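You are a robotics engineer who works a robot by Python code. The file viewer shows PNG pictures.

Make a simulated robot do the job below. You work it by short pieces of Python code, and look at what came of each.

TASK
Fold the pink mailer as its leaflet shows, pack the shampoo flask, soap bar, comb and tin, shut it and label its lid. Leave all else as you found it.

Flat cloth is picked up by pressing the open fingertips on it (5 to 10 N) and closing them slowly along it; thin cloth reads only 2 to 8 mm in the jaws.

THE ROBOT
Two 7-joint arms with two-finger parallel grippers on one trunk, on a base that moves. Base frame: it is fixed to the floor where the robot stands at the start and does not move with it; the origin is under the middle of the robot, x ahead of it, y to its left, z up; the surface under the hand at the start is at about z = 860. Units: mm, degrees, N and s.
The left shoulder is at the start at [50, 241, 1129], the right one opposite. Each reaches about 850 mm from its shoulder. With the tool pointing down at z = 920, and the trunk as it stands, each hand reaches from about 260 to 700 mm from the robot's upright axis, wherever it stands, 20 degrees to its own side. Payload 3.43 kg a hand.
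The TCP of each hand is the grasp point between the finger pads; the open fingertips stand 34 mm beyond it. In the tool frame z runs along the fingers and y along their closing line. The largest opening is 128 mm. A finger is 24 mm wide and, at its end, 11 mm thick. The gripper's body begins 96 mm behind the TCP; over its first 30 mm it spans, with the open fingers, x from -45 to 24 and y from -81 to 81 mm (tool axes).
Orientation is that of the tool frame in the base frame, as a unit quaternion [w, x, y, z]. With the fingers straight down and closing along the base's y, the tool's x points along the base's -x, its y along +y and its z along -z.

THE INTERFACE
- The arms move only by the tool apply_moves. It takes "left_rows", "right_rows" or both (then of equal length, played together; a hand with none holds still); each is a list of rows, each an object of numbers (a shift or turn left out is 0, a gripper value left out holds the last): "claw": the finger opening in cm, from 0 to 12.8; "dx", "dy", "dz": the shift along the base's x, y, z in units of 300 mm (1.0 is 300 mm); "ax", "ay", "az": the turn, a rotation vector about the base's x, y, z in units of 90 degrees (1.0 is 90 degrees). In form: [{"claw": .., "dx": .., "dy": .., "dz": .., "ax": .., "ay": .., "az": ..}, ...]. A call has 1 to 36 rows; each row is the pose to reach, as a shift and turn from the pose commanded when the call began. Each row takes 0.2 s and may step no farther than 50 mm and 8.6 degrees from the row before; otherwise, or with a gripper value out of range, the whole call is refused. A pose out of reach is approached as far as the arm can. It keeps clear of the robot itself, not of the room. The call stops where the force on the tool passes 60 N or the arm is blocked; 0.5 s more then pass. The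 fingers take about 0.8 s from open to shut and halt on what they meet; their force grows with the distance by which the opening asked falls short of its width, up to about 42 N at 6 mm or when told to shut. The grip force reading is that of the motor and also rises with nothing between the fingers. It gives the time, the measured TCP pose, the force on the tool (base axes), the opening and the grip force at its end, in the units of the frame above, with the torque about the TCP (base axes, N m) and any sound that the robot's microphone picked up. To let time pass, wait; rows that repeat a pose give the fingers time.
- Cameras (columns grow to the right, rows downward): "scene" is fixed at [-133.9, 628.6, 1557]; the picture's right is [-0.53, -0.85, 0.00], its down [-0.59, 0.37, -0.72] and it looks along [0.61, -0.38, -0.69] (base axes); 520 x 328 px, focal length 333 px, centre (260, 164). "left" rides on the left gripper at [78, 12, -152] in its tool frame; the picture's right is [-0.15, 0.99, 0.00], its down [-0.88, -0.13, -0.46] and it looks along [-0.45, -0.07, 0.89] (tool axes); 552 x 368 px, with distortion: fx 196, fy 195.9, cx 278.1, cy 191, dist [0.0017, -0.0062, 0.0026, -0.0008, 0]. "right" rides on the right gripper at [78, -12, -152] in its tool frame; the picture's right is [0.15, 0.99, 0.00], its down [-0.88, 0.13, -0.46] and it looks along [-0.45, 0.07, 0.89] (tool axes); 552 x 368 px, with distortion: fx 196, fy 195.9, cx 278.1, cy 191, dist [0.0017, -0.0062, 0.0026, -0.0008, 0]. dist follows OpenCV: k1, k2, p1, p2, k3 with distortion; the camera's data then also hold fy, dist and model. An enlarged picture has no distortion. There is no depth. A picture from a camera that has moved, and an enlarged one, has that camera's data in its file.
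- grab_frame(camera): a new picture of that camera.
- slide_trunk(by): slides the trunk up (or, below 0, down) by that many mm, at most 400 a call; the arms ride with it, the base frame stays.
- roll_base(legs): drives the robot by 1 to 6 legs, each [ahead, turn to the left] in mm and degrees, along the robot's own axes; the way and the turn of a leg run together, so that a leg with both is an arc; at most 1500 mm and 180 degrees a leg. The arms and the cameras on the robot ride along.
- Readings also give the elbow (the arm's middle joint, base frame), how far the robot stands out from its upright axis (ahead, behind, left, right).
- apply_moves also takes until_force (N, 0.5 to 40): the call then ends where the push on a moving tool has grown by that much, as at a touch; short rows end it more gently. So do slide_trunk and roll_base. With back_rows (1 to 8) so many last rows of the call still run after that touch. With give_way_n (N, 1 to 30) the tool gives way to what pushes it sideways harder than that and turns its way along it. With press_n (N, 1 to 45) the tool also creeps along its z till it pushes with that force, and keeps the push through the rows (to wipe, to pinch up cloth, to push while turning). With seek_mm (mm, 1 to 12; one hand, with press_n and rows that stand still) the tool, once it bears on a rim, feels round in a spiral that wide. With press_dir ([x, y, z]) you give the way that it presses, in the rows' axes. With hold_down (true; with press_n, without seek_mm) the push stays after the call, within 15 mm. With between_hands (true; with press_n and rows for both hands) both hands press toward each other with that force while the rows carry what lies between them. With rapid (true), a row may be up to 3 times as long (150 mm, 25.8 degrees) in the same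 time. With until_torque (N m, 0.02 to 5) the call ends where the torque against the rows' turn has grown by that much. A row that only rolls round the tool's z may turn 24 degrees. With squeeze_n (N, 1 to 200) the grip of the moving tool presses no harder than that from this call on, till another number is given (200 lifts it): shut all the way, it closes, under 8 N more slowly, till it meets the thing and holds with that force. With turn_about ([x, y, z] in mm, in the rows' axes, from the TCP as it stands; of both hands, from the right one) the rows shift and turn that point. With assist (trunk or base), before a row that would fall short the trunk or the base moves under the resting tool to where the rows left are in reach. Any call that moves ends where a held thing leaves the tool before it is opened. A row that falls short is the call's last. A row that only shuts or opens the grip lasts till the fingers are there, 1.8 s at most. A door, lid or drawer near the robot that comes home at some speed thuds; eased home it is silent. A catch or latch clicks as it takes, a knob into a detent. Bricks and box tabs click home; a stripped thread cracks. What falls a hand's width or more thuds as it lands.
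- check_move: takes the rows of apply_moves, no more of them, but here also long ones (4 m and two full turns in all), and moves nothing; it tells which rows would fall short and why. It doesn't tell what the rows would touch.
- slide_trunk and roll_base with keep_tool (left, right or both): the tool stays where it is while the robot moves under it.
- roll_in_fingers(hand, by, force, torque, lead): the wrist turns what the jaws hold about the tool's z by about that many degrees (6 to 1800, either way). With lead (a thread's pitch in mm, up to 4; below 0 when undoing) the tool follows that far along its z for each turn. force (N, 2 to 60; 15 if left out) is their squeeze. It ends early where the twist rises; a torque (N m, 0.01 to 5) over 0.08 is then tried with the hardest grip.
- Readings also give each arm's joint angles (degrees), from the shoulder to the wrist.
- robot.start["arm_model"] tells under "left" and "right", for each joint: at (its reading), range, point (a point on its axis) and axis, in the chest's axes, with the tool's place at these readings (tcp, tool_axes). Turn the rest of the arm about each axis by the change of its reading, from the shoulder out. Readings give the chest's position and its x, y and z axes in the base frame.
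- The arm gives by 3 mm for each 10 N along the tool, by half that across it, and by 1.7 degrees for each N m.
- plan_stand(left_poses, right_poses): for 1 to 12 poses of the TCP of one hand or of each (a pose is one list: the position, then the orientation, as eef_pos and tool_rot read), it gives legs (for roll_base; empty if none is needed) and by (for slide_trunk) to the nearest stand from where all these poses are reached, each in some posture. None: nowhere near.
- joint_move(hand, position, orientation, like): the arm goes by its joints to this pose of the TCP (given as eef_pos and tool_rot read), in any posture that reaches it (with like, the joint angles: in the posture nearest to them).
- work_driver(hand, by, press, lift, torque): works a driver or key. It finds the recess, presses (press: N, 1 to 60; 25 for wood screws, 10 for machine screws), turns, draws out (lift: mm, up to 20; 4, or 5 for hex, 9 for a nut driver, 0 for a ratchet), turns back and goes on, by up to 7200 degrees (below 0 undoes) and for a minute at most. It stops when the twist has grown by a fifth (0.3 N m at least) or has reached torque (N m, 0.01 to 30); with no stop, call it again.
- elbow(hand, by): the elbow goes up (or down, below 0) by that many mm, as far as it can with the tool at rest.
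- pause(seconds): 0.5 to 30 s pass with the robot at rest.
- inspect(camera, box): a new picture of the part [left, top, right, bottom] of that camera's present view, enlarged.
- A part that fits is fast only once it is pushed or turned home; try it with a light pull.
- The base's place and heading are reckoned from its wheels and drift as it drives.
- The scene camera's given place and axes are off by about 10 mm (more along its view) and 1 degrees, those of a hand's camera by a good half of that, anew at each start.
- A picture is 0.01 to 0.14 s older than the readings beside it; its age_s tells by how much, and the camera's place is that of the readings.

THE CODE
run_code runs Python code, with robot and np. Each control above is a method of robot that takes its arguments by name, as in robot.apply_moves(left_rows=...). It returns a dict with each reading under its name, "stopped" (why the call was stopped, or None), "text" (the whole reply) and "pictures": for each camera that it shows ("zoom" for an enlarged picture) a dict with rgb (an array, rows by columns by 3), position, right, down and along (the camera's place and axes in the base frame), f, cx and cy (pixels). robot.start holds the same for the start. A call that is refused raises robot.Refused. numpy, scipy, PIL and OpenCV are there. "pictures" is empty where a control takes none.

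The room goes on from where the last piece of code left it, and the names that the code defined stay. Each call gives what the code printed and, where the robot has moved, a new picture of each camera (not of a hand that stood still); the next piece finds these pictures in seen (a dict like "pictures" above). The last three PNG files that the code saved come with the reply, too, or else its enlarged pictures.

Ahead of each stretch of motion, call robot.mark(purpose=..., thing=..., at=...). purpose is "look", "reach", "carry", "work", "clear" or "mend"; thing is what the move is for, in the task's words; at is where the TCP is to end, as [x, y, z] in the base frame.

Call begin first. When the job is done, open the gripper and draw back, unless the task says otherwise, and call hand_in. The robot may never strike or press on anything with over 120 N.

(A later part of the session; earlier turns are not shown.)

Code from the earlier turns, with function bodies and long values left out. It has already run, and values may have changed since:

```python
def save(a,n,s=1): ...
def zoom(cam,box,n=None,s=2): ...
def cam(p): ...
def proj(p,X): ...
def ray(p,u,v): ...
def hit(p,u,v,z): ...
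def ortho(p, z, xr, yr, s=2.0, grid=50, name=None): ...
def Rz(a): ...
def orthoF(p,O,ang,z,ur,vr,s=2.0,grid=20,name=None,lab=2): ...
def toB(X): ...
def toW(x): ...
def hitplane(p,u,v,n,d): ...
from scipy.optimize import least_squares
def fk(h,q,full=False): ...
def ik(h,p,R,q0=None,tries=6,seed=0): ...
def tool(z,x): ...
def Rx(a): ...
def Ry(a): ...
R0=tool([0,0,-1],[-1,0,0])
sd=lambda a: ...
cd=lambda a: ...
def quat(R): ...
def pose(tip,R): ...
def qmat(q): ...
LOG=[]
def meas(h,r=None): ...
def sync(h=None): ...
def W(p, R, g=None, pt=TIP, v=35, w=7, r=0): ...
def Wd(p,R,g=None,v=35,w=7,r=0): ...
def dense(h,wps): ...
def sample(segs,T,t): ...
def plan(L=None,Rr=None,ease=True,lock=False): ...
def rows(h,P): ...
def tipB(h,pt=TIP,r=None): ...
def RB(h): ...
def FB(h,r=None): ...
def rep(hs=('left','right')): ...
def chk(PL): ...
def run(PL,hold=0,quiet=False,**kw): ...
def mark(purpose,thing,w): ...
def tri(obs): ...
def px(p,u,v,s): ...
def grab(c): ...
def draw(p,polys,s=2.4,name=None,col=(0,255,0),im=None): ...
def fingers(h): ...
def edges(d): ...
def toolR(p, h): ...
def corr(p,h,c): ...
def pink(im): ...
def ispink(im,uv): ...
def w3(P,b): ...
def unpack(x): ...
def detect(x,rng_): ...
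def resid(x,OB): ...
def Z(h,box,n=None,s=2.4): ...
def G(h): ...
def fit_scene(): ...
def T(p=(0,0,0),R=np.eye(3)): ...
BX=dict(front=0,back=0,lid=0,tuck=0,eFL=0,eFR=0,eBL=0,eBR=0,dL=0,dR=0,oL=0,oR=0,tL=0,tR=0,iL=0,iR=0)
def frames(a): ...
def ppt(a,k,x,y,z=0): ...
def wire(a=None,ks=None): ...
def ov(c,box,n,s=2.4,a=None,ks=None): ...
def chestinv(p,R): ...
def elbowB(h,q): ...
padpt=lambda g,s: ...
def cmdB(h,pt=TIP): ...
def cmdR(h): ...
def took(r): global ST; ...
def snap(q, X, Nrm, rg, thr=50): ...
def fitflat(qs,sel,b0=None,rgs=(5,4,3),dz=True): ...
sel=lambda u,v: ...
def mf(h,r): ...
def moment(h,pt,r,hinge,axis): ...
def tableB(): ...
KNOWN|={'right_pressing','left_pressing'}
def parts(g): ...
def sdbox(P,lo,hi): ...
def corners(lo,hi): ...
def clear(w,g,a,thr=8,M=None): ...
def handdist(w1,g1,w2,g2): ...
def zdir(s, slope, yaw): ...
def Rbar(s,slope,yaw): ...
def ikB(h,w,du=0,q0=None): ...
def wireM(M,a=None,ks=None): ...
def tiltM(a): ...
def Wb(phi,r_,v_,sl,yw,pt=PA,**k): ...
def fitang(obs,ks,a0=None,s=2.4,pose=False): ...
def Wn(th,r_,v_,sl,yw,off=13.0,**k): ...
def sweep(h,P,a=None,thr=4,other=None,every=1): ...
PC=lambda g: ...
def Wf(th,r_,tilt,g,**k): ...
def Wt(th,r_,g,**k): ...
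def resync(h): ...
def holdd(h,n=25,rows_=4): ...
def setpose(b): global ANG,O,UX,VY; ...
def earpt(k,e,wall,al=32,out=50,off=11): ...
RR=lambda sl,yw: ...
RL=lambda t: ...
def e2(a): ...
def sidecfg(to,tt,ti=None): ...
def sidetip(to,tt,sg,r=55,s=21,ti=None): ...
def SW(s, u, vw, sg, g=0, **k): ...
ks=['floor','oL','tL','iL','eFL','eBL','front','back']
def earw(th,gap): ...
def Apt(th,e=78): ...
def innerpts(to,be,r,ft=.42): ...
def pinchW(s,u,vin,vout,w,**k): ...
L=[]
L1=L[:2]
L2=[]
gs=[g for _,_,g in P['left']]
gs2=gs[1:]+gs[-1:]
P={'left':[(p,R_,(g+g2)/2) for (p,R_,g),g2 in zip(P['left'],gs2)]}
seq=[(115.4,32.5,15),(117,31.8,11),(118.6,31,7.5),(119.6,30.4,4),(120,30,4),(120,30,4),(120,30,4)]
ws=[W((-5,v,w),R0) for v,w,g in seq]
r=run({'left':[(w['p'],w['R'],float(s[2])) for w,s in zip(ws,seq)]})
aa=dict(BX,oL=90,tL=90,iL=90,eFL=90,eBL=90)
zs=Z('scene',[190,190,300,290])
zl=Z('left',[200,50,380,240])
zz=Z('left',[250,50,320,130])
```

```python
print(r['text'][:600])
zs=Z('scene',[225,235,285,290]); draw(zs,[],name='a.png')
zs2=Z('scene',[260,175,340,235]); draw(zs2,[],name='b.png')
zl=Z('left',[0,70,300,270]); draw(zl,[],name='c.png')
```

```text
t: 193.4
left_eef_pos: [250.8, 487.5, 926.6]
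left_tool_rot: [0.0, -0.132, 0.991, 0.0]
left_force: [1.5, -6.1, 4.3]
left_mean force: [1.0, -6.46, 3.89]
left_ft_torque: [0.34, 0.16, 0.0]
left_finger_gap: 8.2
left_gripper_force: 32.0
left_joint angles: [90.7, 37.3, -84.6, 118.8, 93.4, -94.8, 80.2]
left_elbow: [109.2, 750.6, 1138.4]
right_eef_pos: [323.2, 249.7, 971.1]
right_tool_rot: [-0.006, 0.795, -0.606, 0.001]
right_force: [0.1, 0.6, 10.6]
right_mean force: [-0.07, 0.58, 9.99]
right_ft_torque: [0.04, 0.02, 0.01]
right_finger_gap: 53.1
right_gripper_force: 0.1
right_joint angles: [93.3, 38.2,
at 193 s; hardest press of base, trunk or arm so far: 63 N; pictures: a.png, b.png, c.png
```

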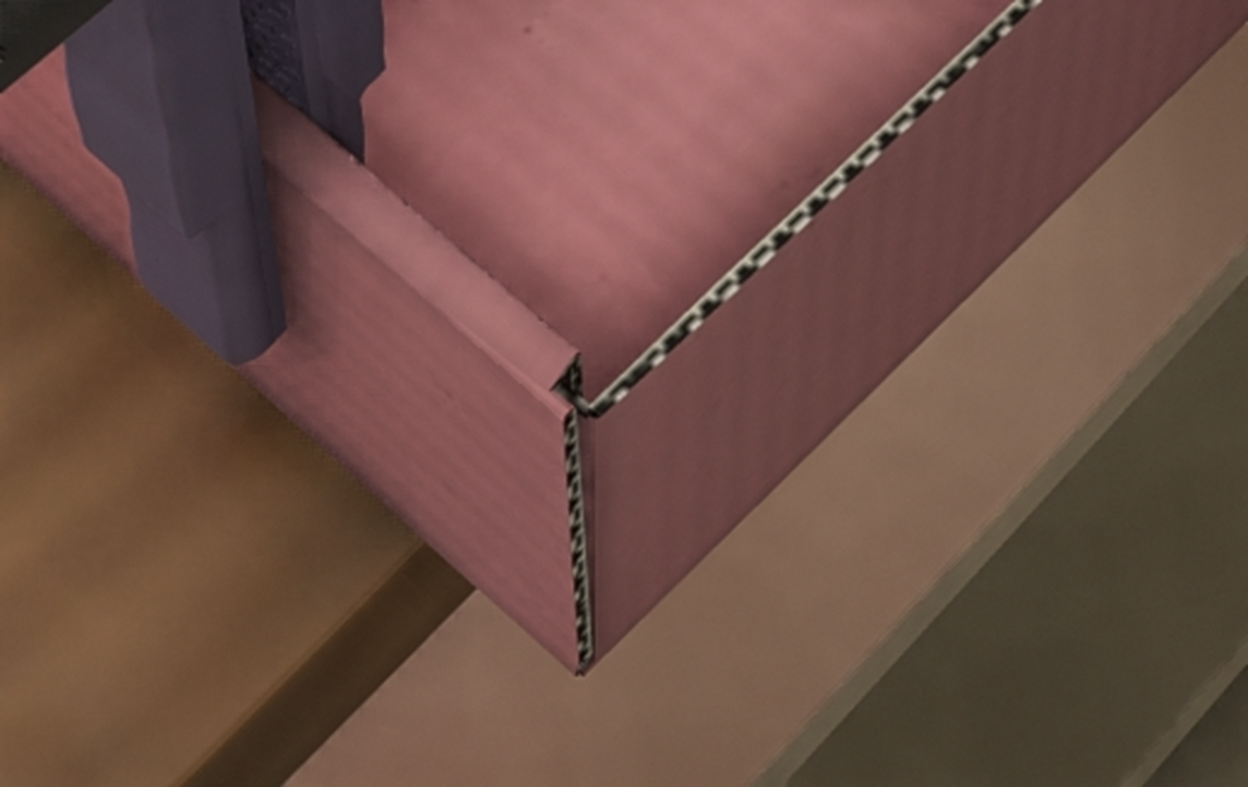

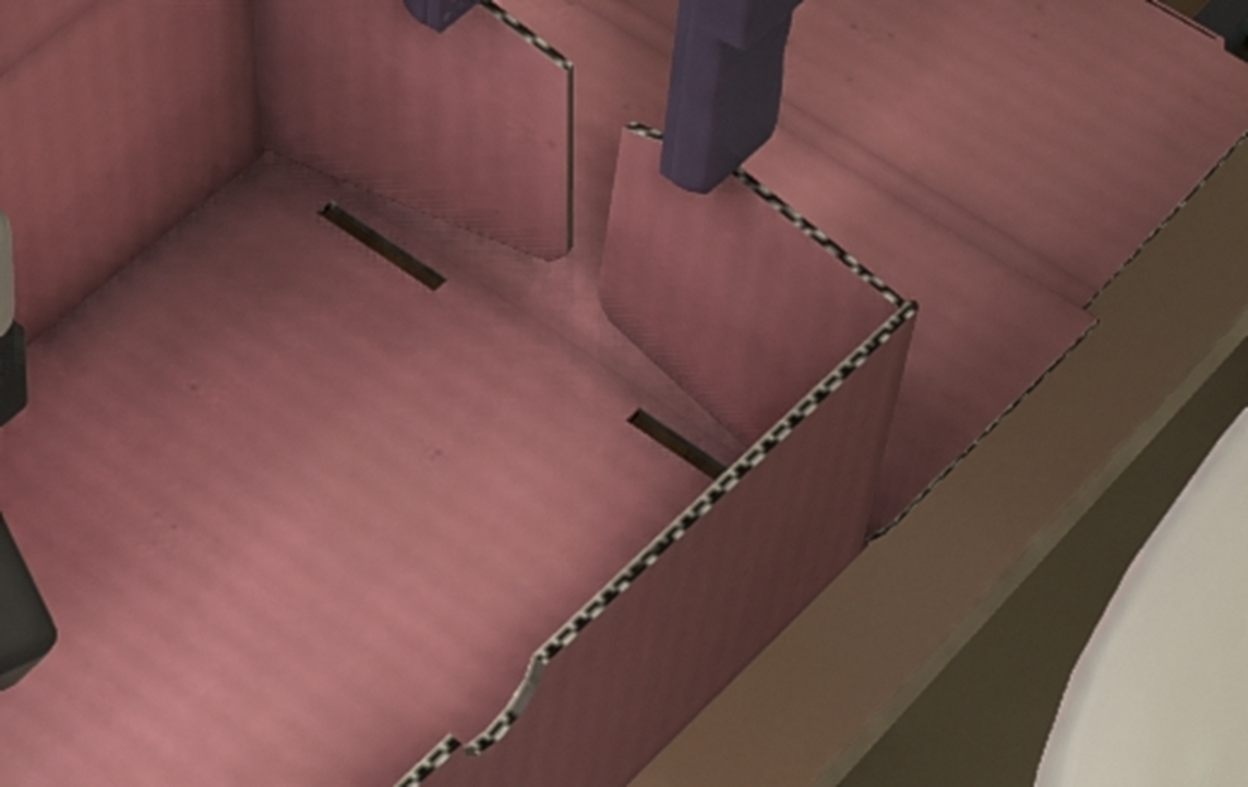

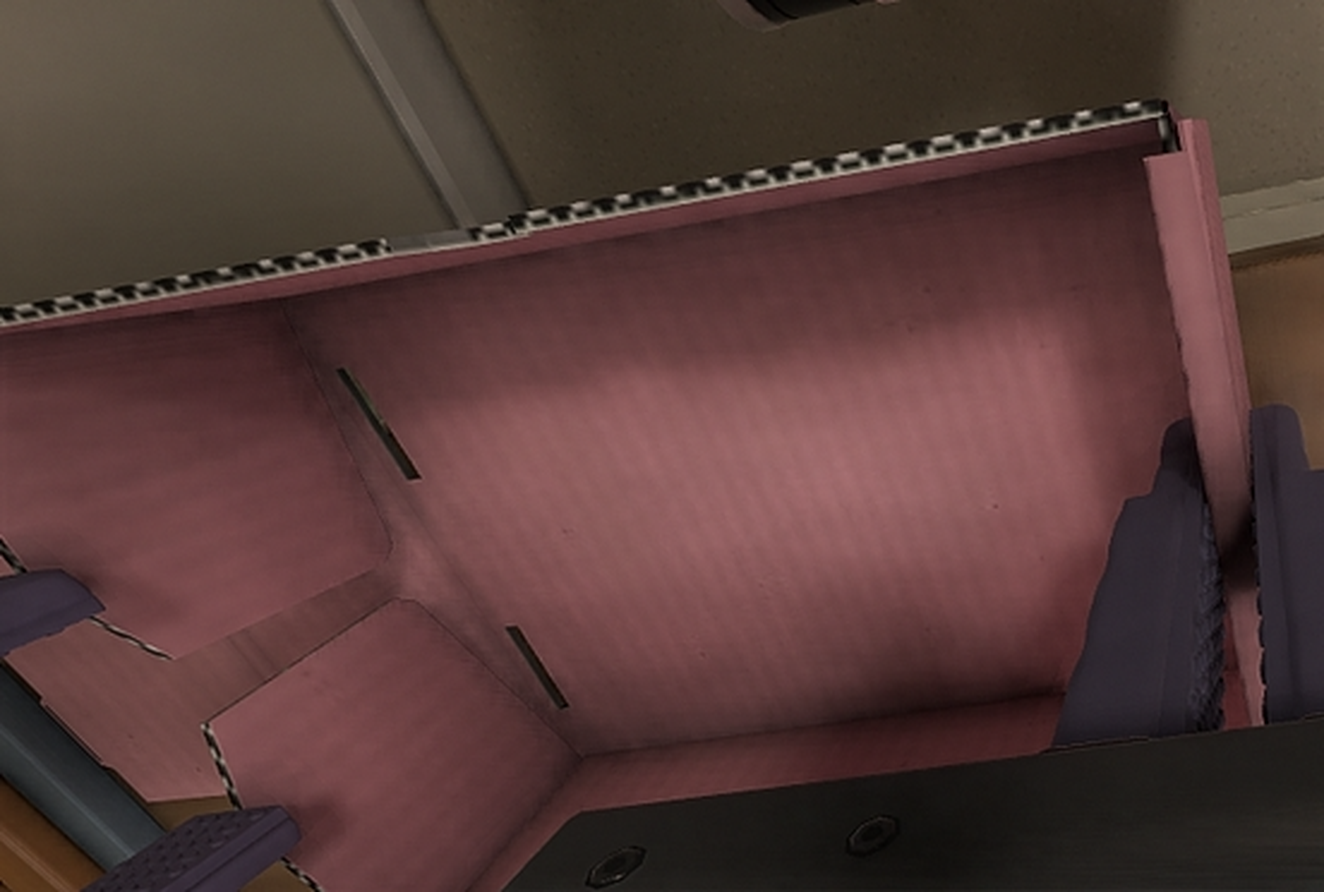

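```python
def fit6(obs,ks,a0=None,s=2.4):
    a=dict(a0 or BX); x0=np.array([a[k] for k in ks]+[0]*6,float)
    def f(x):
        a.update(zip(ks,x)); F=frames(a); M=T(x[-6:-3],Rz(x[-1])@Rx(x[-3])@Ry(x[-2])); out=[]
        for q,u,v,k,xx,yy in obs:
            X=toW((M@F[k]@[xx,yy,0,1])[:3]); out.append((proj(q,X)-((np.array([u,v])+.5)/s-.5))/q['f']*np.linalg.norm(X-q['position']))
        return np.r_[np.concatenate(out),(x-x0)*.02]
    r=least_squares(f,x0); a.update(zip(ks,r.x)); print({k:round(float(a[k]),1) for k in ks},'shift',r.x[-6:-3].round(1),'rot u,v,w',r.x[-3:].round(2),np.linalg.norm(r.fun[:2*len(obs)].reshape(-1,2),axis=1).round(1)); return a,r.x[-6:]
ob=[(zs,582,668,'oL',-80,0),(zs,592,409,'front',-77.2,119.3),(zs,570,413,'oL',-80,78),(zs2,911,307,'front',-77.2,-119.3),(zs2,268,152,'floor',78.2,-118.5),(zs2,868,540,'floor',-79,-121),
    (zl,1162,107,'front',-77.2,119.3),(zl,582,755,'floor',78.2,-118.5),(zl,287,298,'floor',-78.2,-118.5),(zl,1183,121,'oL',-80,78),(zl,1203,121,'oL',-80,0)]
a,x=fit6(ob,['front','oL'],aa)
```

```text
{'front': 87.7, 'oL': 89.8} shift [-0.2 -3.7  0.3] rot u,v,w [ 0.09 -0.75 -0.83] [0.5 0.5 0.6 0.6 2.  2.9 1.4 1.4 2.6 0.6 1.8]
at 193 s; hardest press of base, trunk or arm so far: 63 N; pictures: none, as the robot has not moved
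```

```python
t0=cmdB('left'); Rc=cmdR('left')
seq=[(-1,0),(-2,1.5),(-2.2,4),(-2.2,7),(-2.2,10),(-2.2,13),(-2.2,15.5),(-2.2,17),(-2.2,17)]
ws=[W(t0+np.array([0,dv,-dw]),Rc) for dv,dw in seq]
mark('work','left inner wall of the pink mailer: press it down, tabs into slots',ws[-1])
r=run({'left':[(w['p'],w['R'],3.) for w in ws]},squeeze_n=18); print(mf('left',r)); rep(('right',)); print([l for l in r['text'].split('\n') if 'sound' in l or 'click' in l or 'heard' in l])
zs=Z('scene',[225,235,285,290]); draw(zs,[],name='a.png')
zl=Z('left',[0,70,300,270]); draw(zl,[],name='c.png')
```

```text
t 195.9
 left: tip [ -3.7 117.8  25.1] z [ 0.01 -0.   -1.  ] F [-2.   1.9 26.7] T [ 0.25  0.08 -0.16] gap 9.2 gf 19.0 err [ 1.   0.1 12.1] q [90, 37, -85, 119, 92, -94, 80]
None
 right: tip [   1.5 -129.8   77. ] z [ 0.01  0.   -1.  ] F [1.8 0.8 9.3] T [0.02 0.07 0.01] gap 53.1 gf 0.0 err [1.1 1.6 6.3] q [93, 38, -79, 118, 98, -100, -8]
[]
at 196 s; hardest press of base, trunk or arm so far: 63 N; pictures: scene, left, a.png, c.png
```

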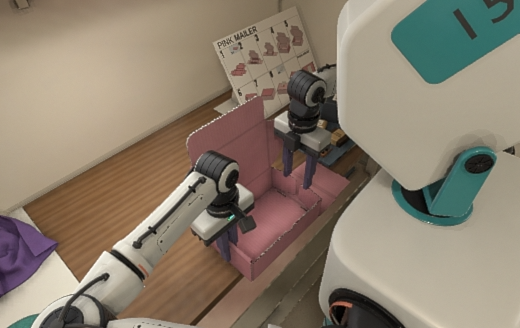

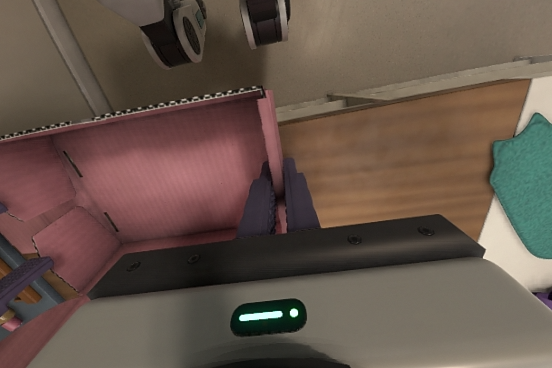

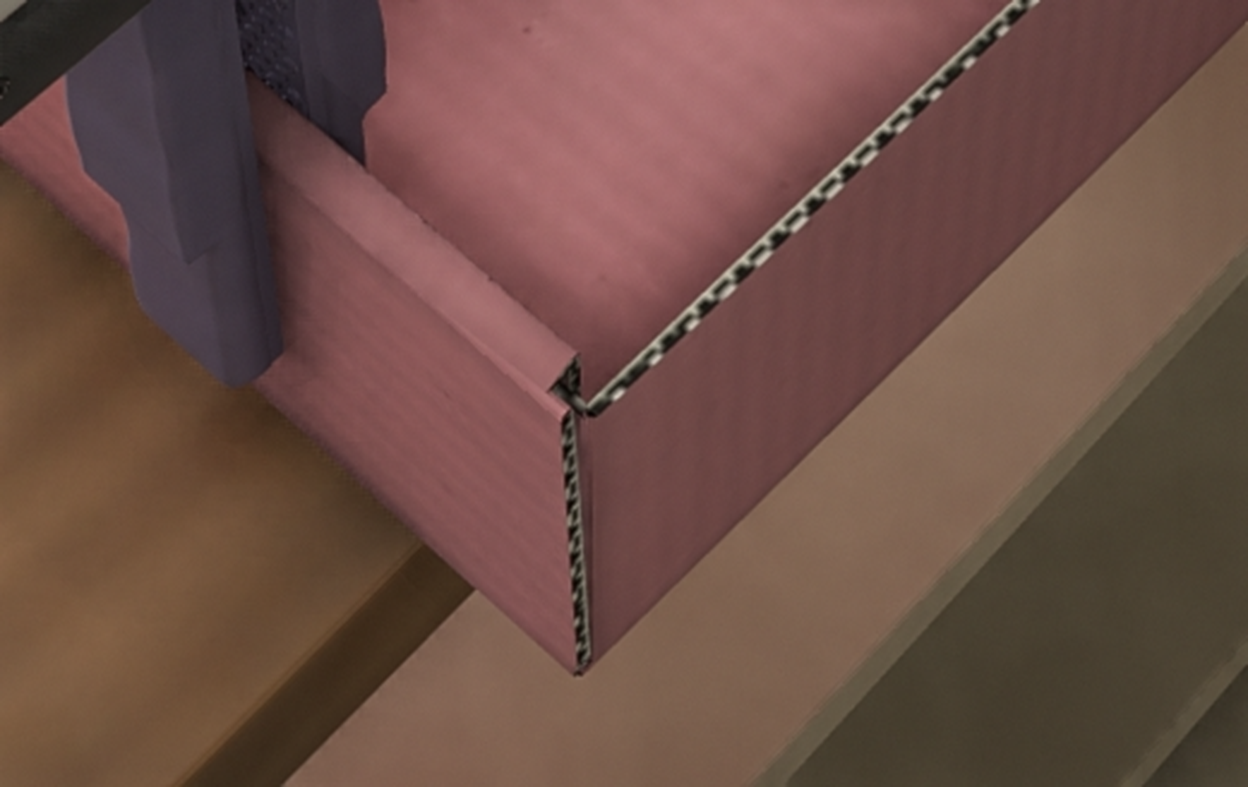

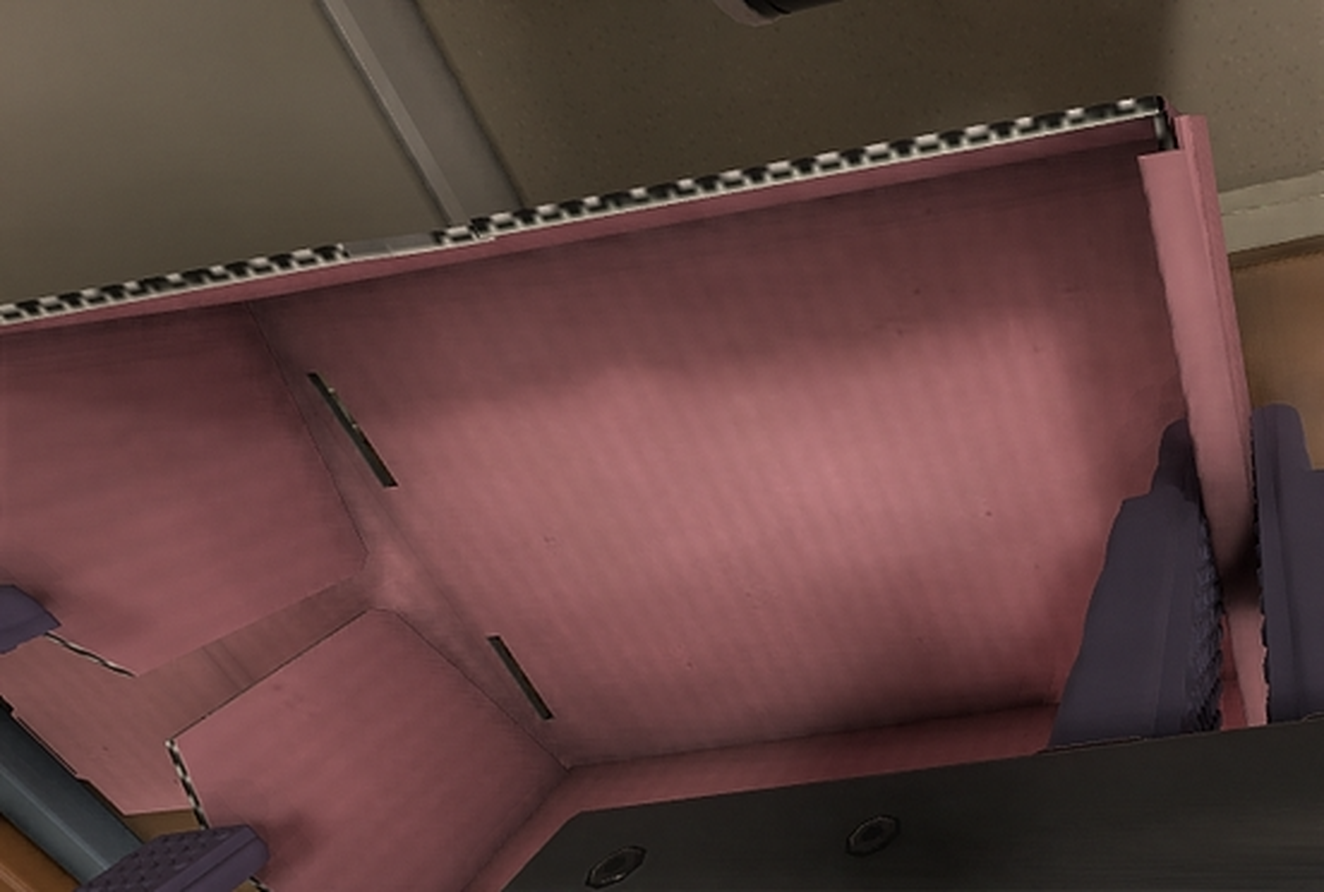

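```python
zs=Z('scene',[243,252,263,272]); draw(zs,[],name='a.png')
zl=Z('left',[250,82,290,112]); draw(zl,[],name='b.png')
zl2=Z('left',[245,150,315,240]); draw(zl2,[],name='c.png')
```

```text
at 196 s; hardest press of base, trunk or arm so far: 63 N; pictures: a.png, b.png, c.png
```

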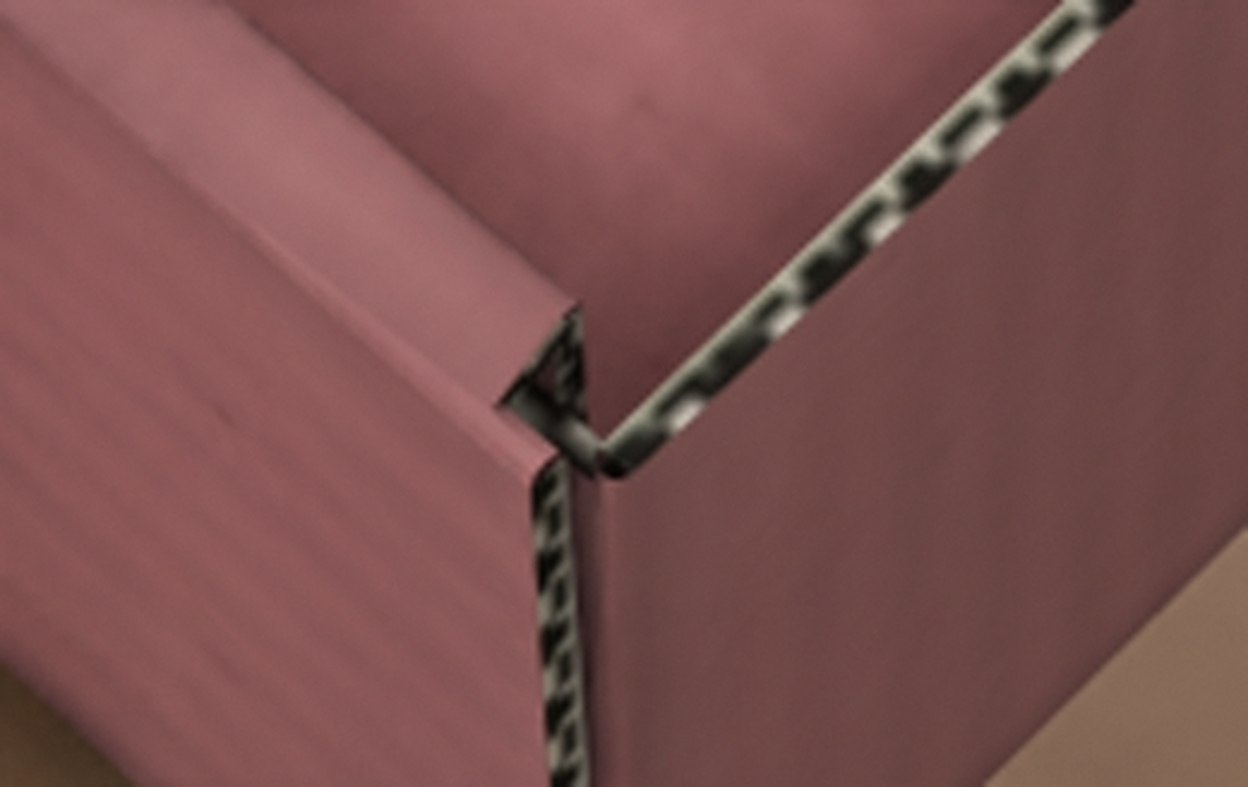

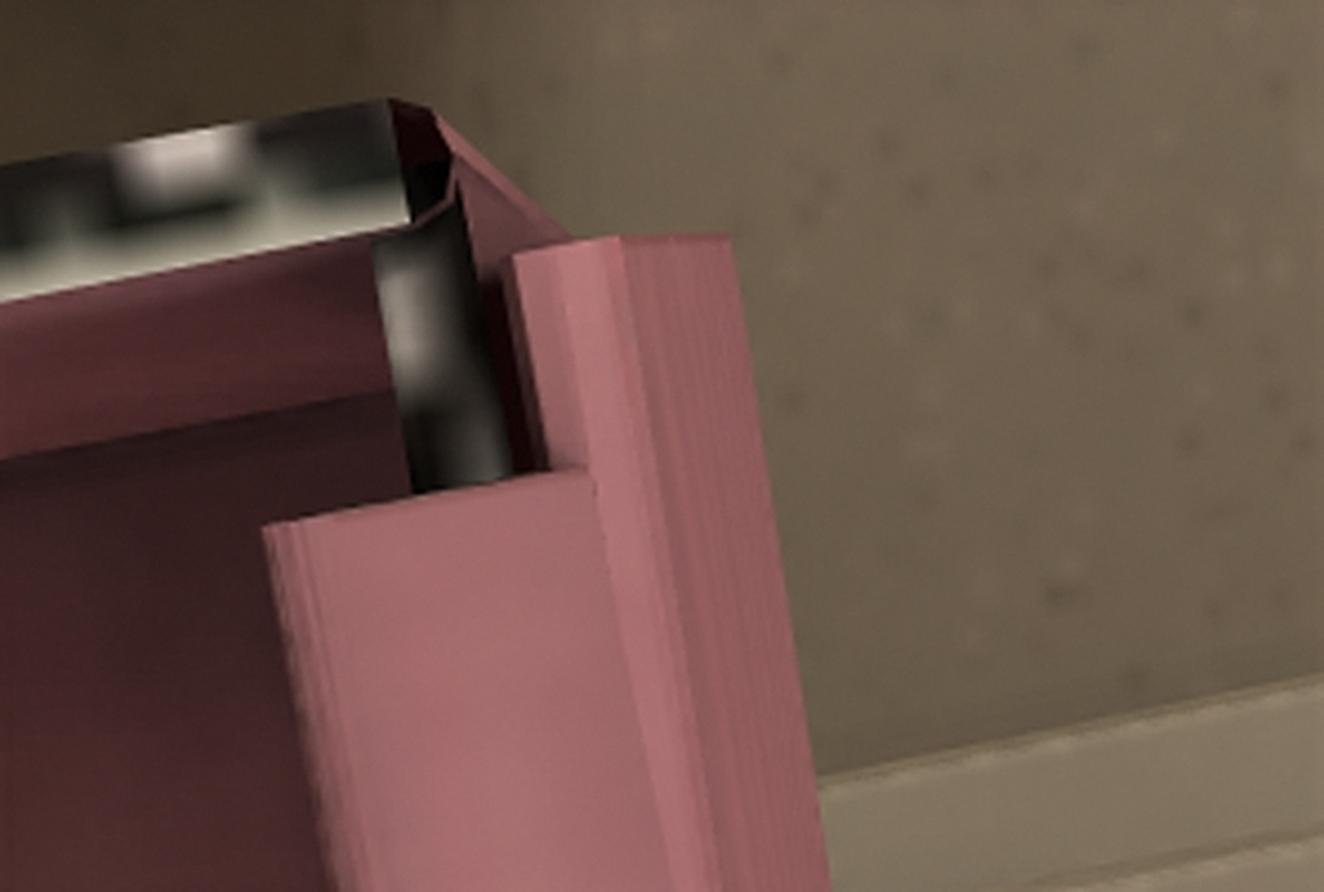

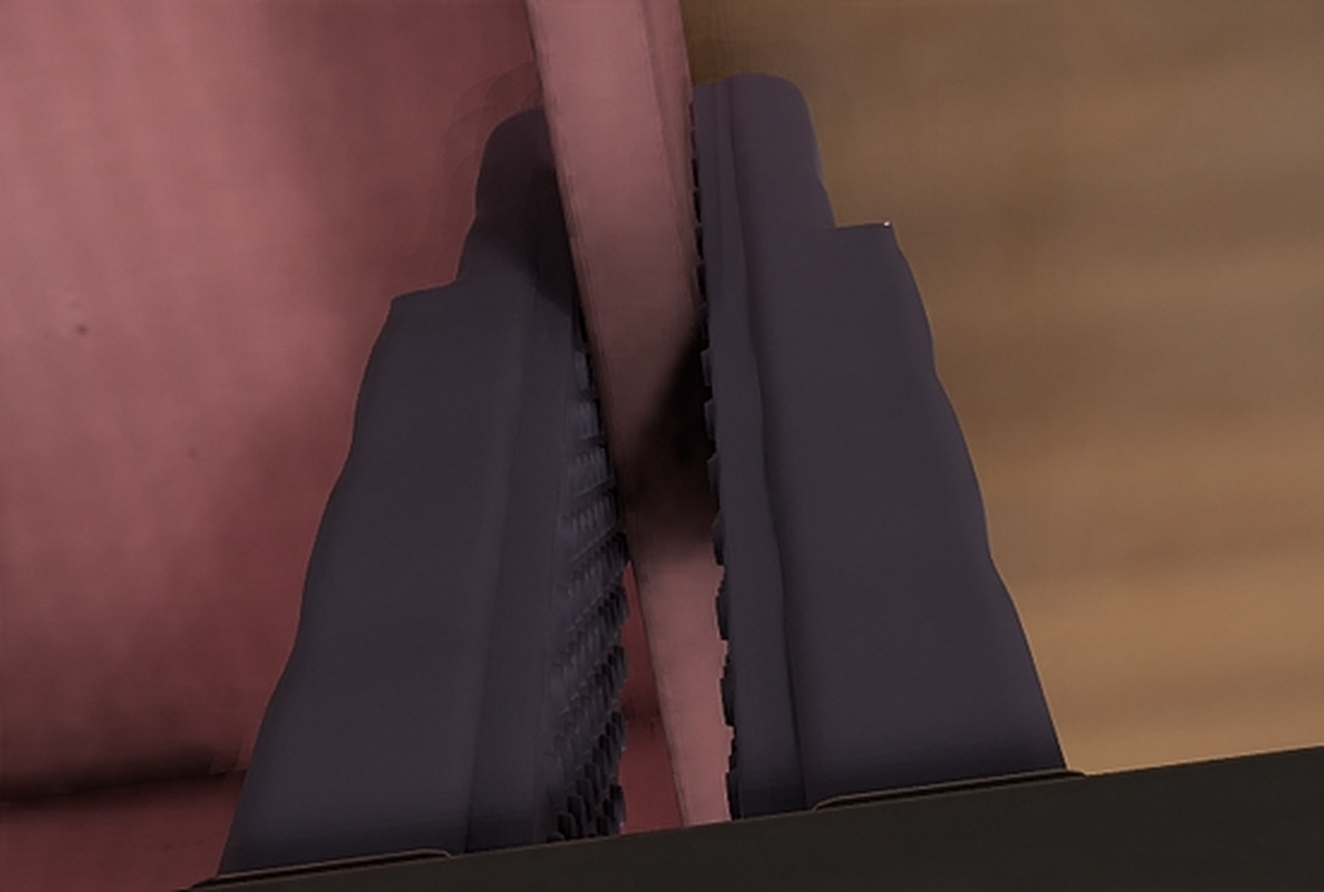

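```python
def px(u,v,s=2.4): return ((u+.5)/s-.5,(v+.5)/s-.5)
def triB(*obs):
    X,e=tri([(q,*px(u,v)) for q,u,v in obs]); return toB(X),e
pts={'strip inner':((zs,580,298),(zl,264,527)),'strip outer':((zs,497,406),(zl,586,470)),'owall top out':((zs,531,482),(zl,620,237)),'owall top in':((zs,561,450),(zl,514,256)),'front top outer':((zs,625,480),(zl,390,98)),'front top inner':((zs,603,440),(zl,410,222))}
for k,o in pts.items():
    X,e=triB(*o); print(k,X.round(1),e)
print(toB(zl['position']),toB(zs['position']))
def hitB(q,u,v,w): return toB(hit(q,*px(u,v),860+w))
print(hitB(zl,730,234,1).round(1))
for u,v in [(540,60),(690,60),(620,500),(722,500)]: print(hitB(zl2,u,v,82).round(1))
```

```text
strip inner [-76.2 114.1  84. ] [0.1, 0.1]
strip outer [-76.1 120.7  81.3] [0.2, 0.2]
owall top out [-80.1 122.2  80.2] [0.1, 0.1]
owall top in [-80.2 120.   80.7] [0.2, 0.2]
front top outer [-83.3 118.1  78.9] [0.1, 0.1]
front top inner [-81.2 117.9  80.1] [0.2, 0.2]
[-80.05577757 127.85602646 215.55406152] [-342.11175032  359.34682598  697.58263872]
[-79.6 122.7   1. ]
[-39.4 114.   82. ]
[-37.6 124.4  82. ]
[ -2.8 113.4  82. ]
[ -1.5 121.4  82. ]
at 196 s; hardest press of base, trunk or arm so far: 63 N; pictures: none, as the robot has not moved
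```

```python
t0=cmdB('left'); Rc=cmdR('left'); print(t0)
piv=np.array([t0[0],t0[1],t0[2]+55])
seq=[(2,4,-.4),(4.5,7,-1),(7,7,-1.6),(7,6,-1.6),(7,2,-1.6),(7,-2,-1.6),(7,-5,-1.6),(7,-7,-1.6),(7,-7,-1.6)]
ws=[W(piv+np.array([0,dv,dw])+Rx(dl)@(t0-piv),Rx(dl)@Rc) for dl,dw,dv in seq]
mark('work','left inner wall of the pink mailer: press it out and down, tabs into slots',ws[-1])
r=run({'left':[(w['p'],w['R'],2.) for w in ws]},squeeze_n=25); rep(('right',))
def snd(r): print('sound:',[l for l in r['text'].split('\n') if any(k in l for k in('sound','click','heard','micro'))])
snd(r)
zs=Z('scene',[243,252,263,272]); draw(zs,[],name='a.png')
zl=Z('left',[240,72,300,122]); draw(zl,[],name='b.png')
zl2=Z('left',[0,70,330,270]); draw(zl2,[],name='c.png')
```

```text
[ -5.  117.8  13. ]
t 198.3
 left: tip [ -3.2 119.1  23.9] z [ 0.02  0.07 -1.  ] F [-2.7  2.8 36.9] T [-1.46  0.11 -0.15] gap 11.6 gf 26.3 err [ 1.3 -2.1 17.6] q [90, 34, -87, 118, 91, -97, 82]
 right: tip [   1.5 -129.8   77. ] z [ 0.01  0.   -1.  ] F [ 3.  -0.5  8.6] T [-0.05  0.04  0.  ] gap 52.7 gf 0.0 err [1.1 1.6 6.3] q [93, 38, -79, 118, 98, -100, -8]
sound: []
at 198 s; hardest press of base, trunk or arm so far: 63 N; pictures: scene, left, a.png, b.png, c.png
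```

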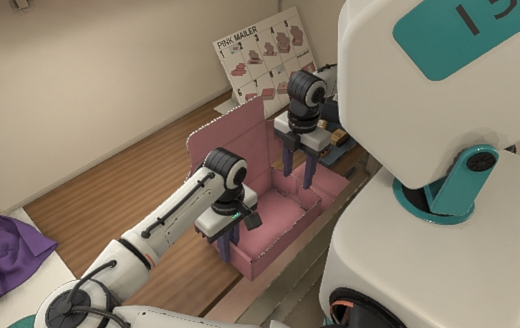

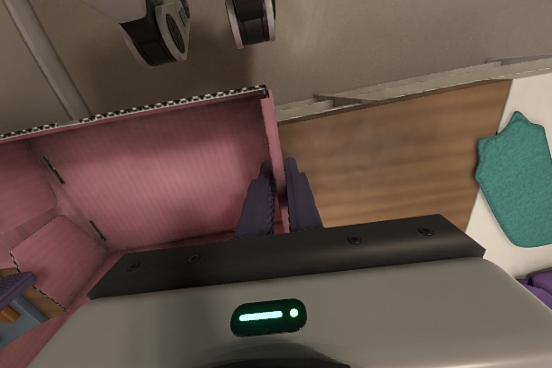

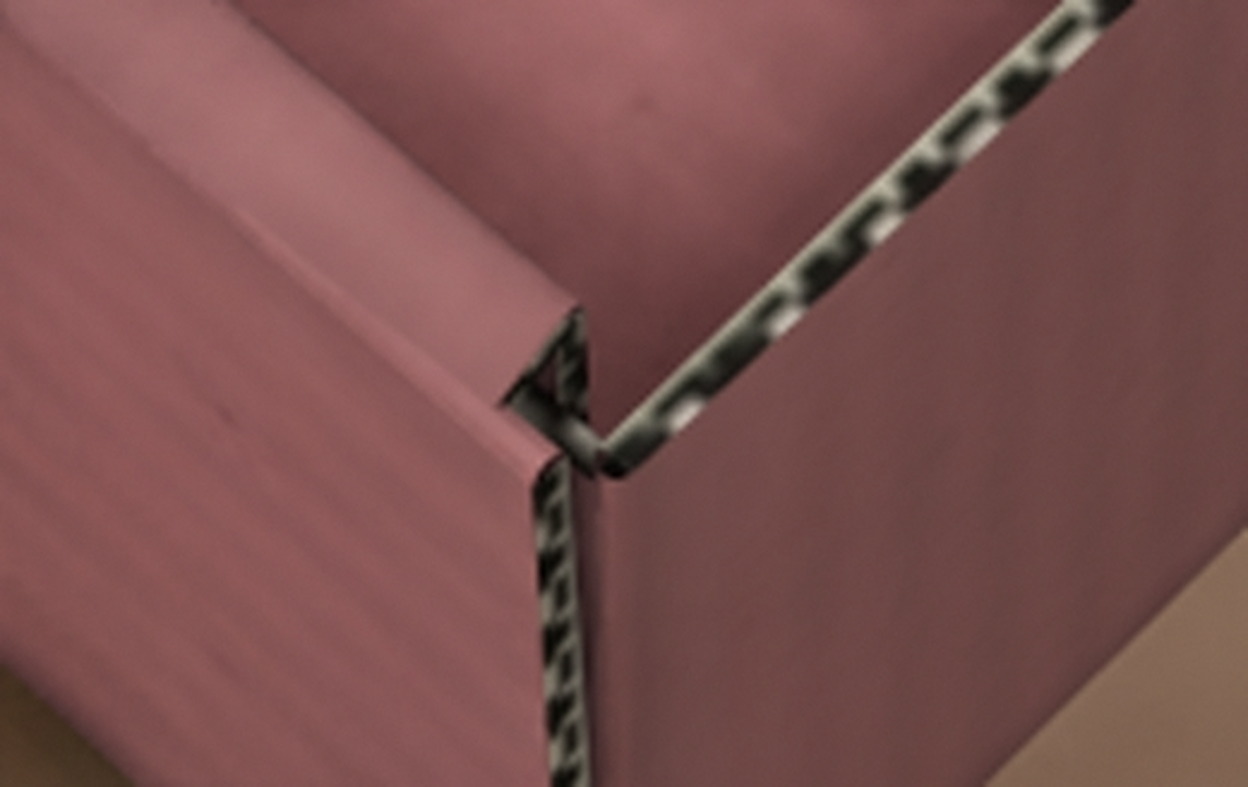

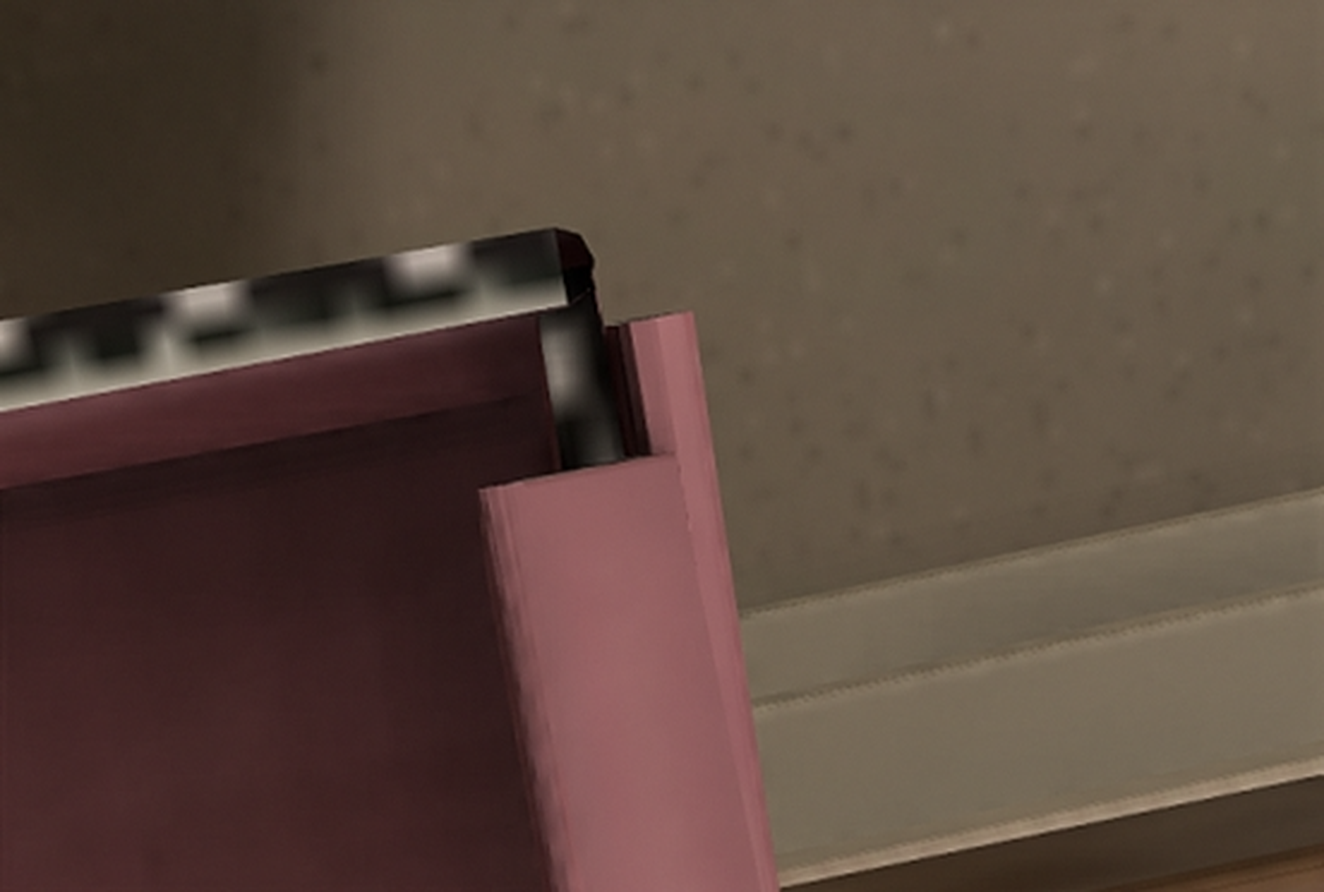

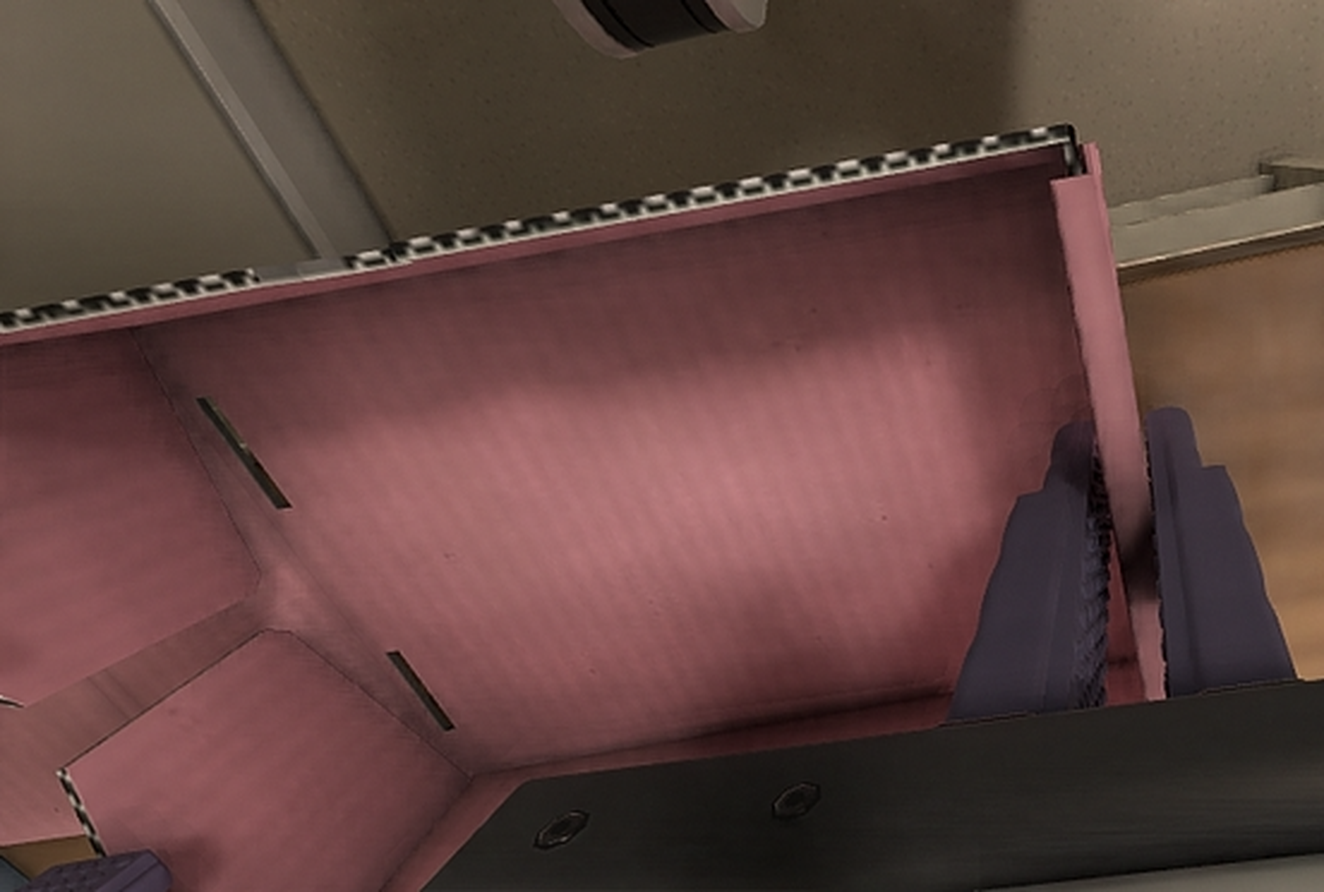

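```python
print(KNOWN); print(type(LOG[-1]))
base=set()
for i,l in enumerate(LOG):
    d_=l if isinstance(l,dict) else None
    if d_:
        ks_=[k for k in d_ if k not in KNOWN and k not in base]
        if ks_: print(i,d_.get('t'),{k:d_[k] for k in ks_ if k not in('text','pictures')}); base|=set(ks_)
print(r['text'])
```

```text
{'right_elbow', 'trunk travel left (down, up)', 'left_eef_pos', 'right_tool_rot', 'right_gripper_force', 'left_gripper_force', 'left_joint angles', 'right_ft_torque', 'stops so far', 'left_elbow', 'robot x, y, heading', 'left_tool_rot', 'stopped', 'pictures', 't', 'right_pressing', 'chest position', 'arm_model', 'right_still pressing with', 'chest axes', 'stands out', 'left_still pressing with', 'right_joint angles', "right joints allow a turn about the tool's z of", 'left_ft_torque', 'left_finger_gap', 'right_mean force', 'text', 'hardest press of base, trunk or arm so far', 'right_eef_pos', 'right_force', 'left_mean force', 'right_finger_gap', "left joints allow a turn about the tool's z of", 'left_pressing', 'left_force'}
<class 'str'>
t: 198.3
left_eef_pos: [251.9, 485.7, 917.8]
left_tool_rot: [0.003, -0.133, 0.99, 0.036]
left_force: [-3.4, 2.0, 36.9]
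left_ft_torque: [-1.44, -0.29, -0.15]
left_finger_gap: 11.6
left_gripper_force: 26.3
left_joint angles: [90.4, 34.1, -87.1, 117.8, 90.6, -96.6, 82.1]
left_elbow: [119.1, 740.2, 1138.4]
right_eef_pos: [322.8, 249.5, 971.0]
right_tool_rot: [-0.006, 0.795, -0.606, 0.002]
right_force: [3.0, 0.3, 8.6]
right_ft_torque: [-0.06, 0.02, 0.0]
right_finger_gap: 52.7
right_gripper_force: 0.0
right_joint angles: [92.9, 38.2, -79.2, 118.5, 97.6, -99.7, -7.5]
right_elbow: [341.6, -45.2, 1153.0]
left joints allow a turn about the tool's z of: [250.0, -90.0]
trunk travel left (down, up): [-302.0, 99.0]
robot x, y, heading: [-70.0, 263.3, 16.8]
stands out: [435.0, 280.0, 456.0, 480.0]
chest position: [-72.3, 264.7, 1133.8]
chest axes: [[0.9575, 0.2885, 0.0028], [-0.2885, 0.9575, 0.0], [-0.0027, -0.0009, 1.0]]
hardest press of base, trunk or arm so far: 63 N
stops so far: 1
at 198 s; hardest press of base, trunk or arm so far: 63 N; pictures: none, as the robot has not moved
```

```python
for i,l in enumerate(LOG):
    ls=l.split('\n'); odd=[x for x in ls if x.split(':')[0] not in KNOWN]
    if odd: print(i,ls[0],[x[:150] for x in odd])
zl=Z('left',[235,85,295,175]); draw(zl,[],name='a.png')
qr=G('right'); zr=Z('right',[200,215,360,260]); draw(zr,[],name='b.png')
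print(toB(zl['position']))
```

```text
0 t: 3.0 ['the right forearm leant on something, up to 63 N', 'stopped in row 9 (right hand): the arm was blocked (forearm on something outside); the commanded pose is now the measured one']
6 t: 26.3 ["stopped in row 10 (left hand): the force on the tool changed by as much as was asked; the commanded pose now lies on the row's line, as far along as t"]
10 t: 35.2 ["stopped in row 6 (left hand): the force on the tool changed by as much as was asked; the commanded pose now lies on the row's line, as far along as th"]
11 t: 37.8 ["stopped in row 10 (left hand): the force on the tool changed by as much as was asked; the commanded pose now lies on the row's line, as far along as t"]
38 t: 95.4 ["stopped in row 5 (left hand): the force on the tool changed by as much as was asked; the commanded pose now lies on the row's line, as far along as th"]
46 t: 112.4 ["stopped in row 5 (left hand): the force on the tool changed by as much as was asked; the commanded pose now lies on the row's line, as far along as th"]
71 t: 184.3 ["stopped in row 5 (right hand): the force on the tool changed by as much as was asked; the commanded pose now lies on the row's line, as far along as t"]
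[-82.58497674 115.70935756 212.16706925]
at 198 s; hardest press of base, trunk or arm so far: 63 N; pictures: a.png, b.png
```

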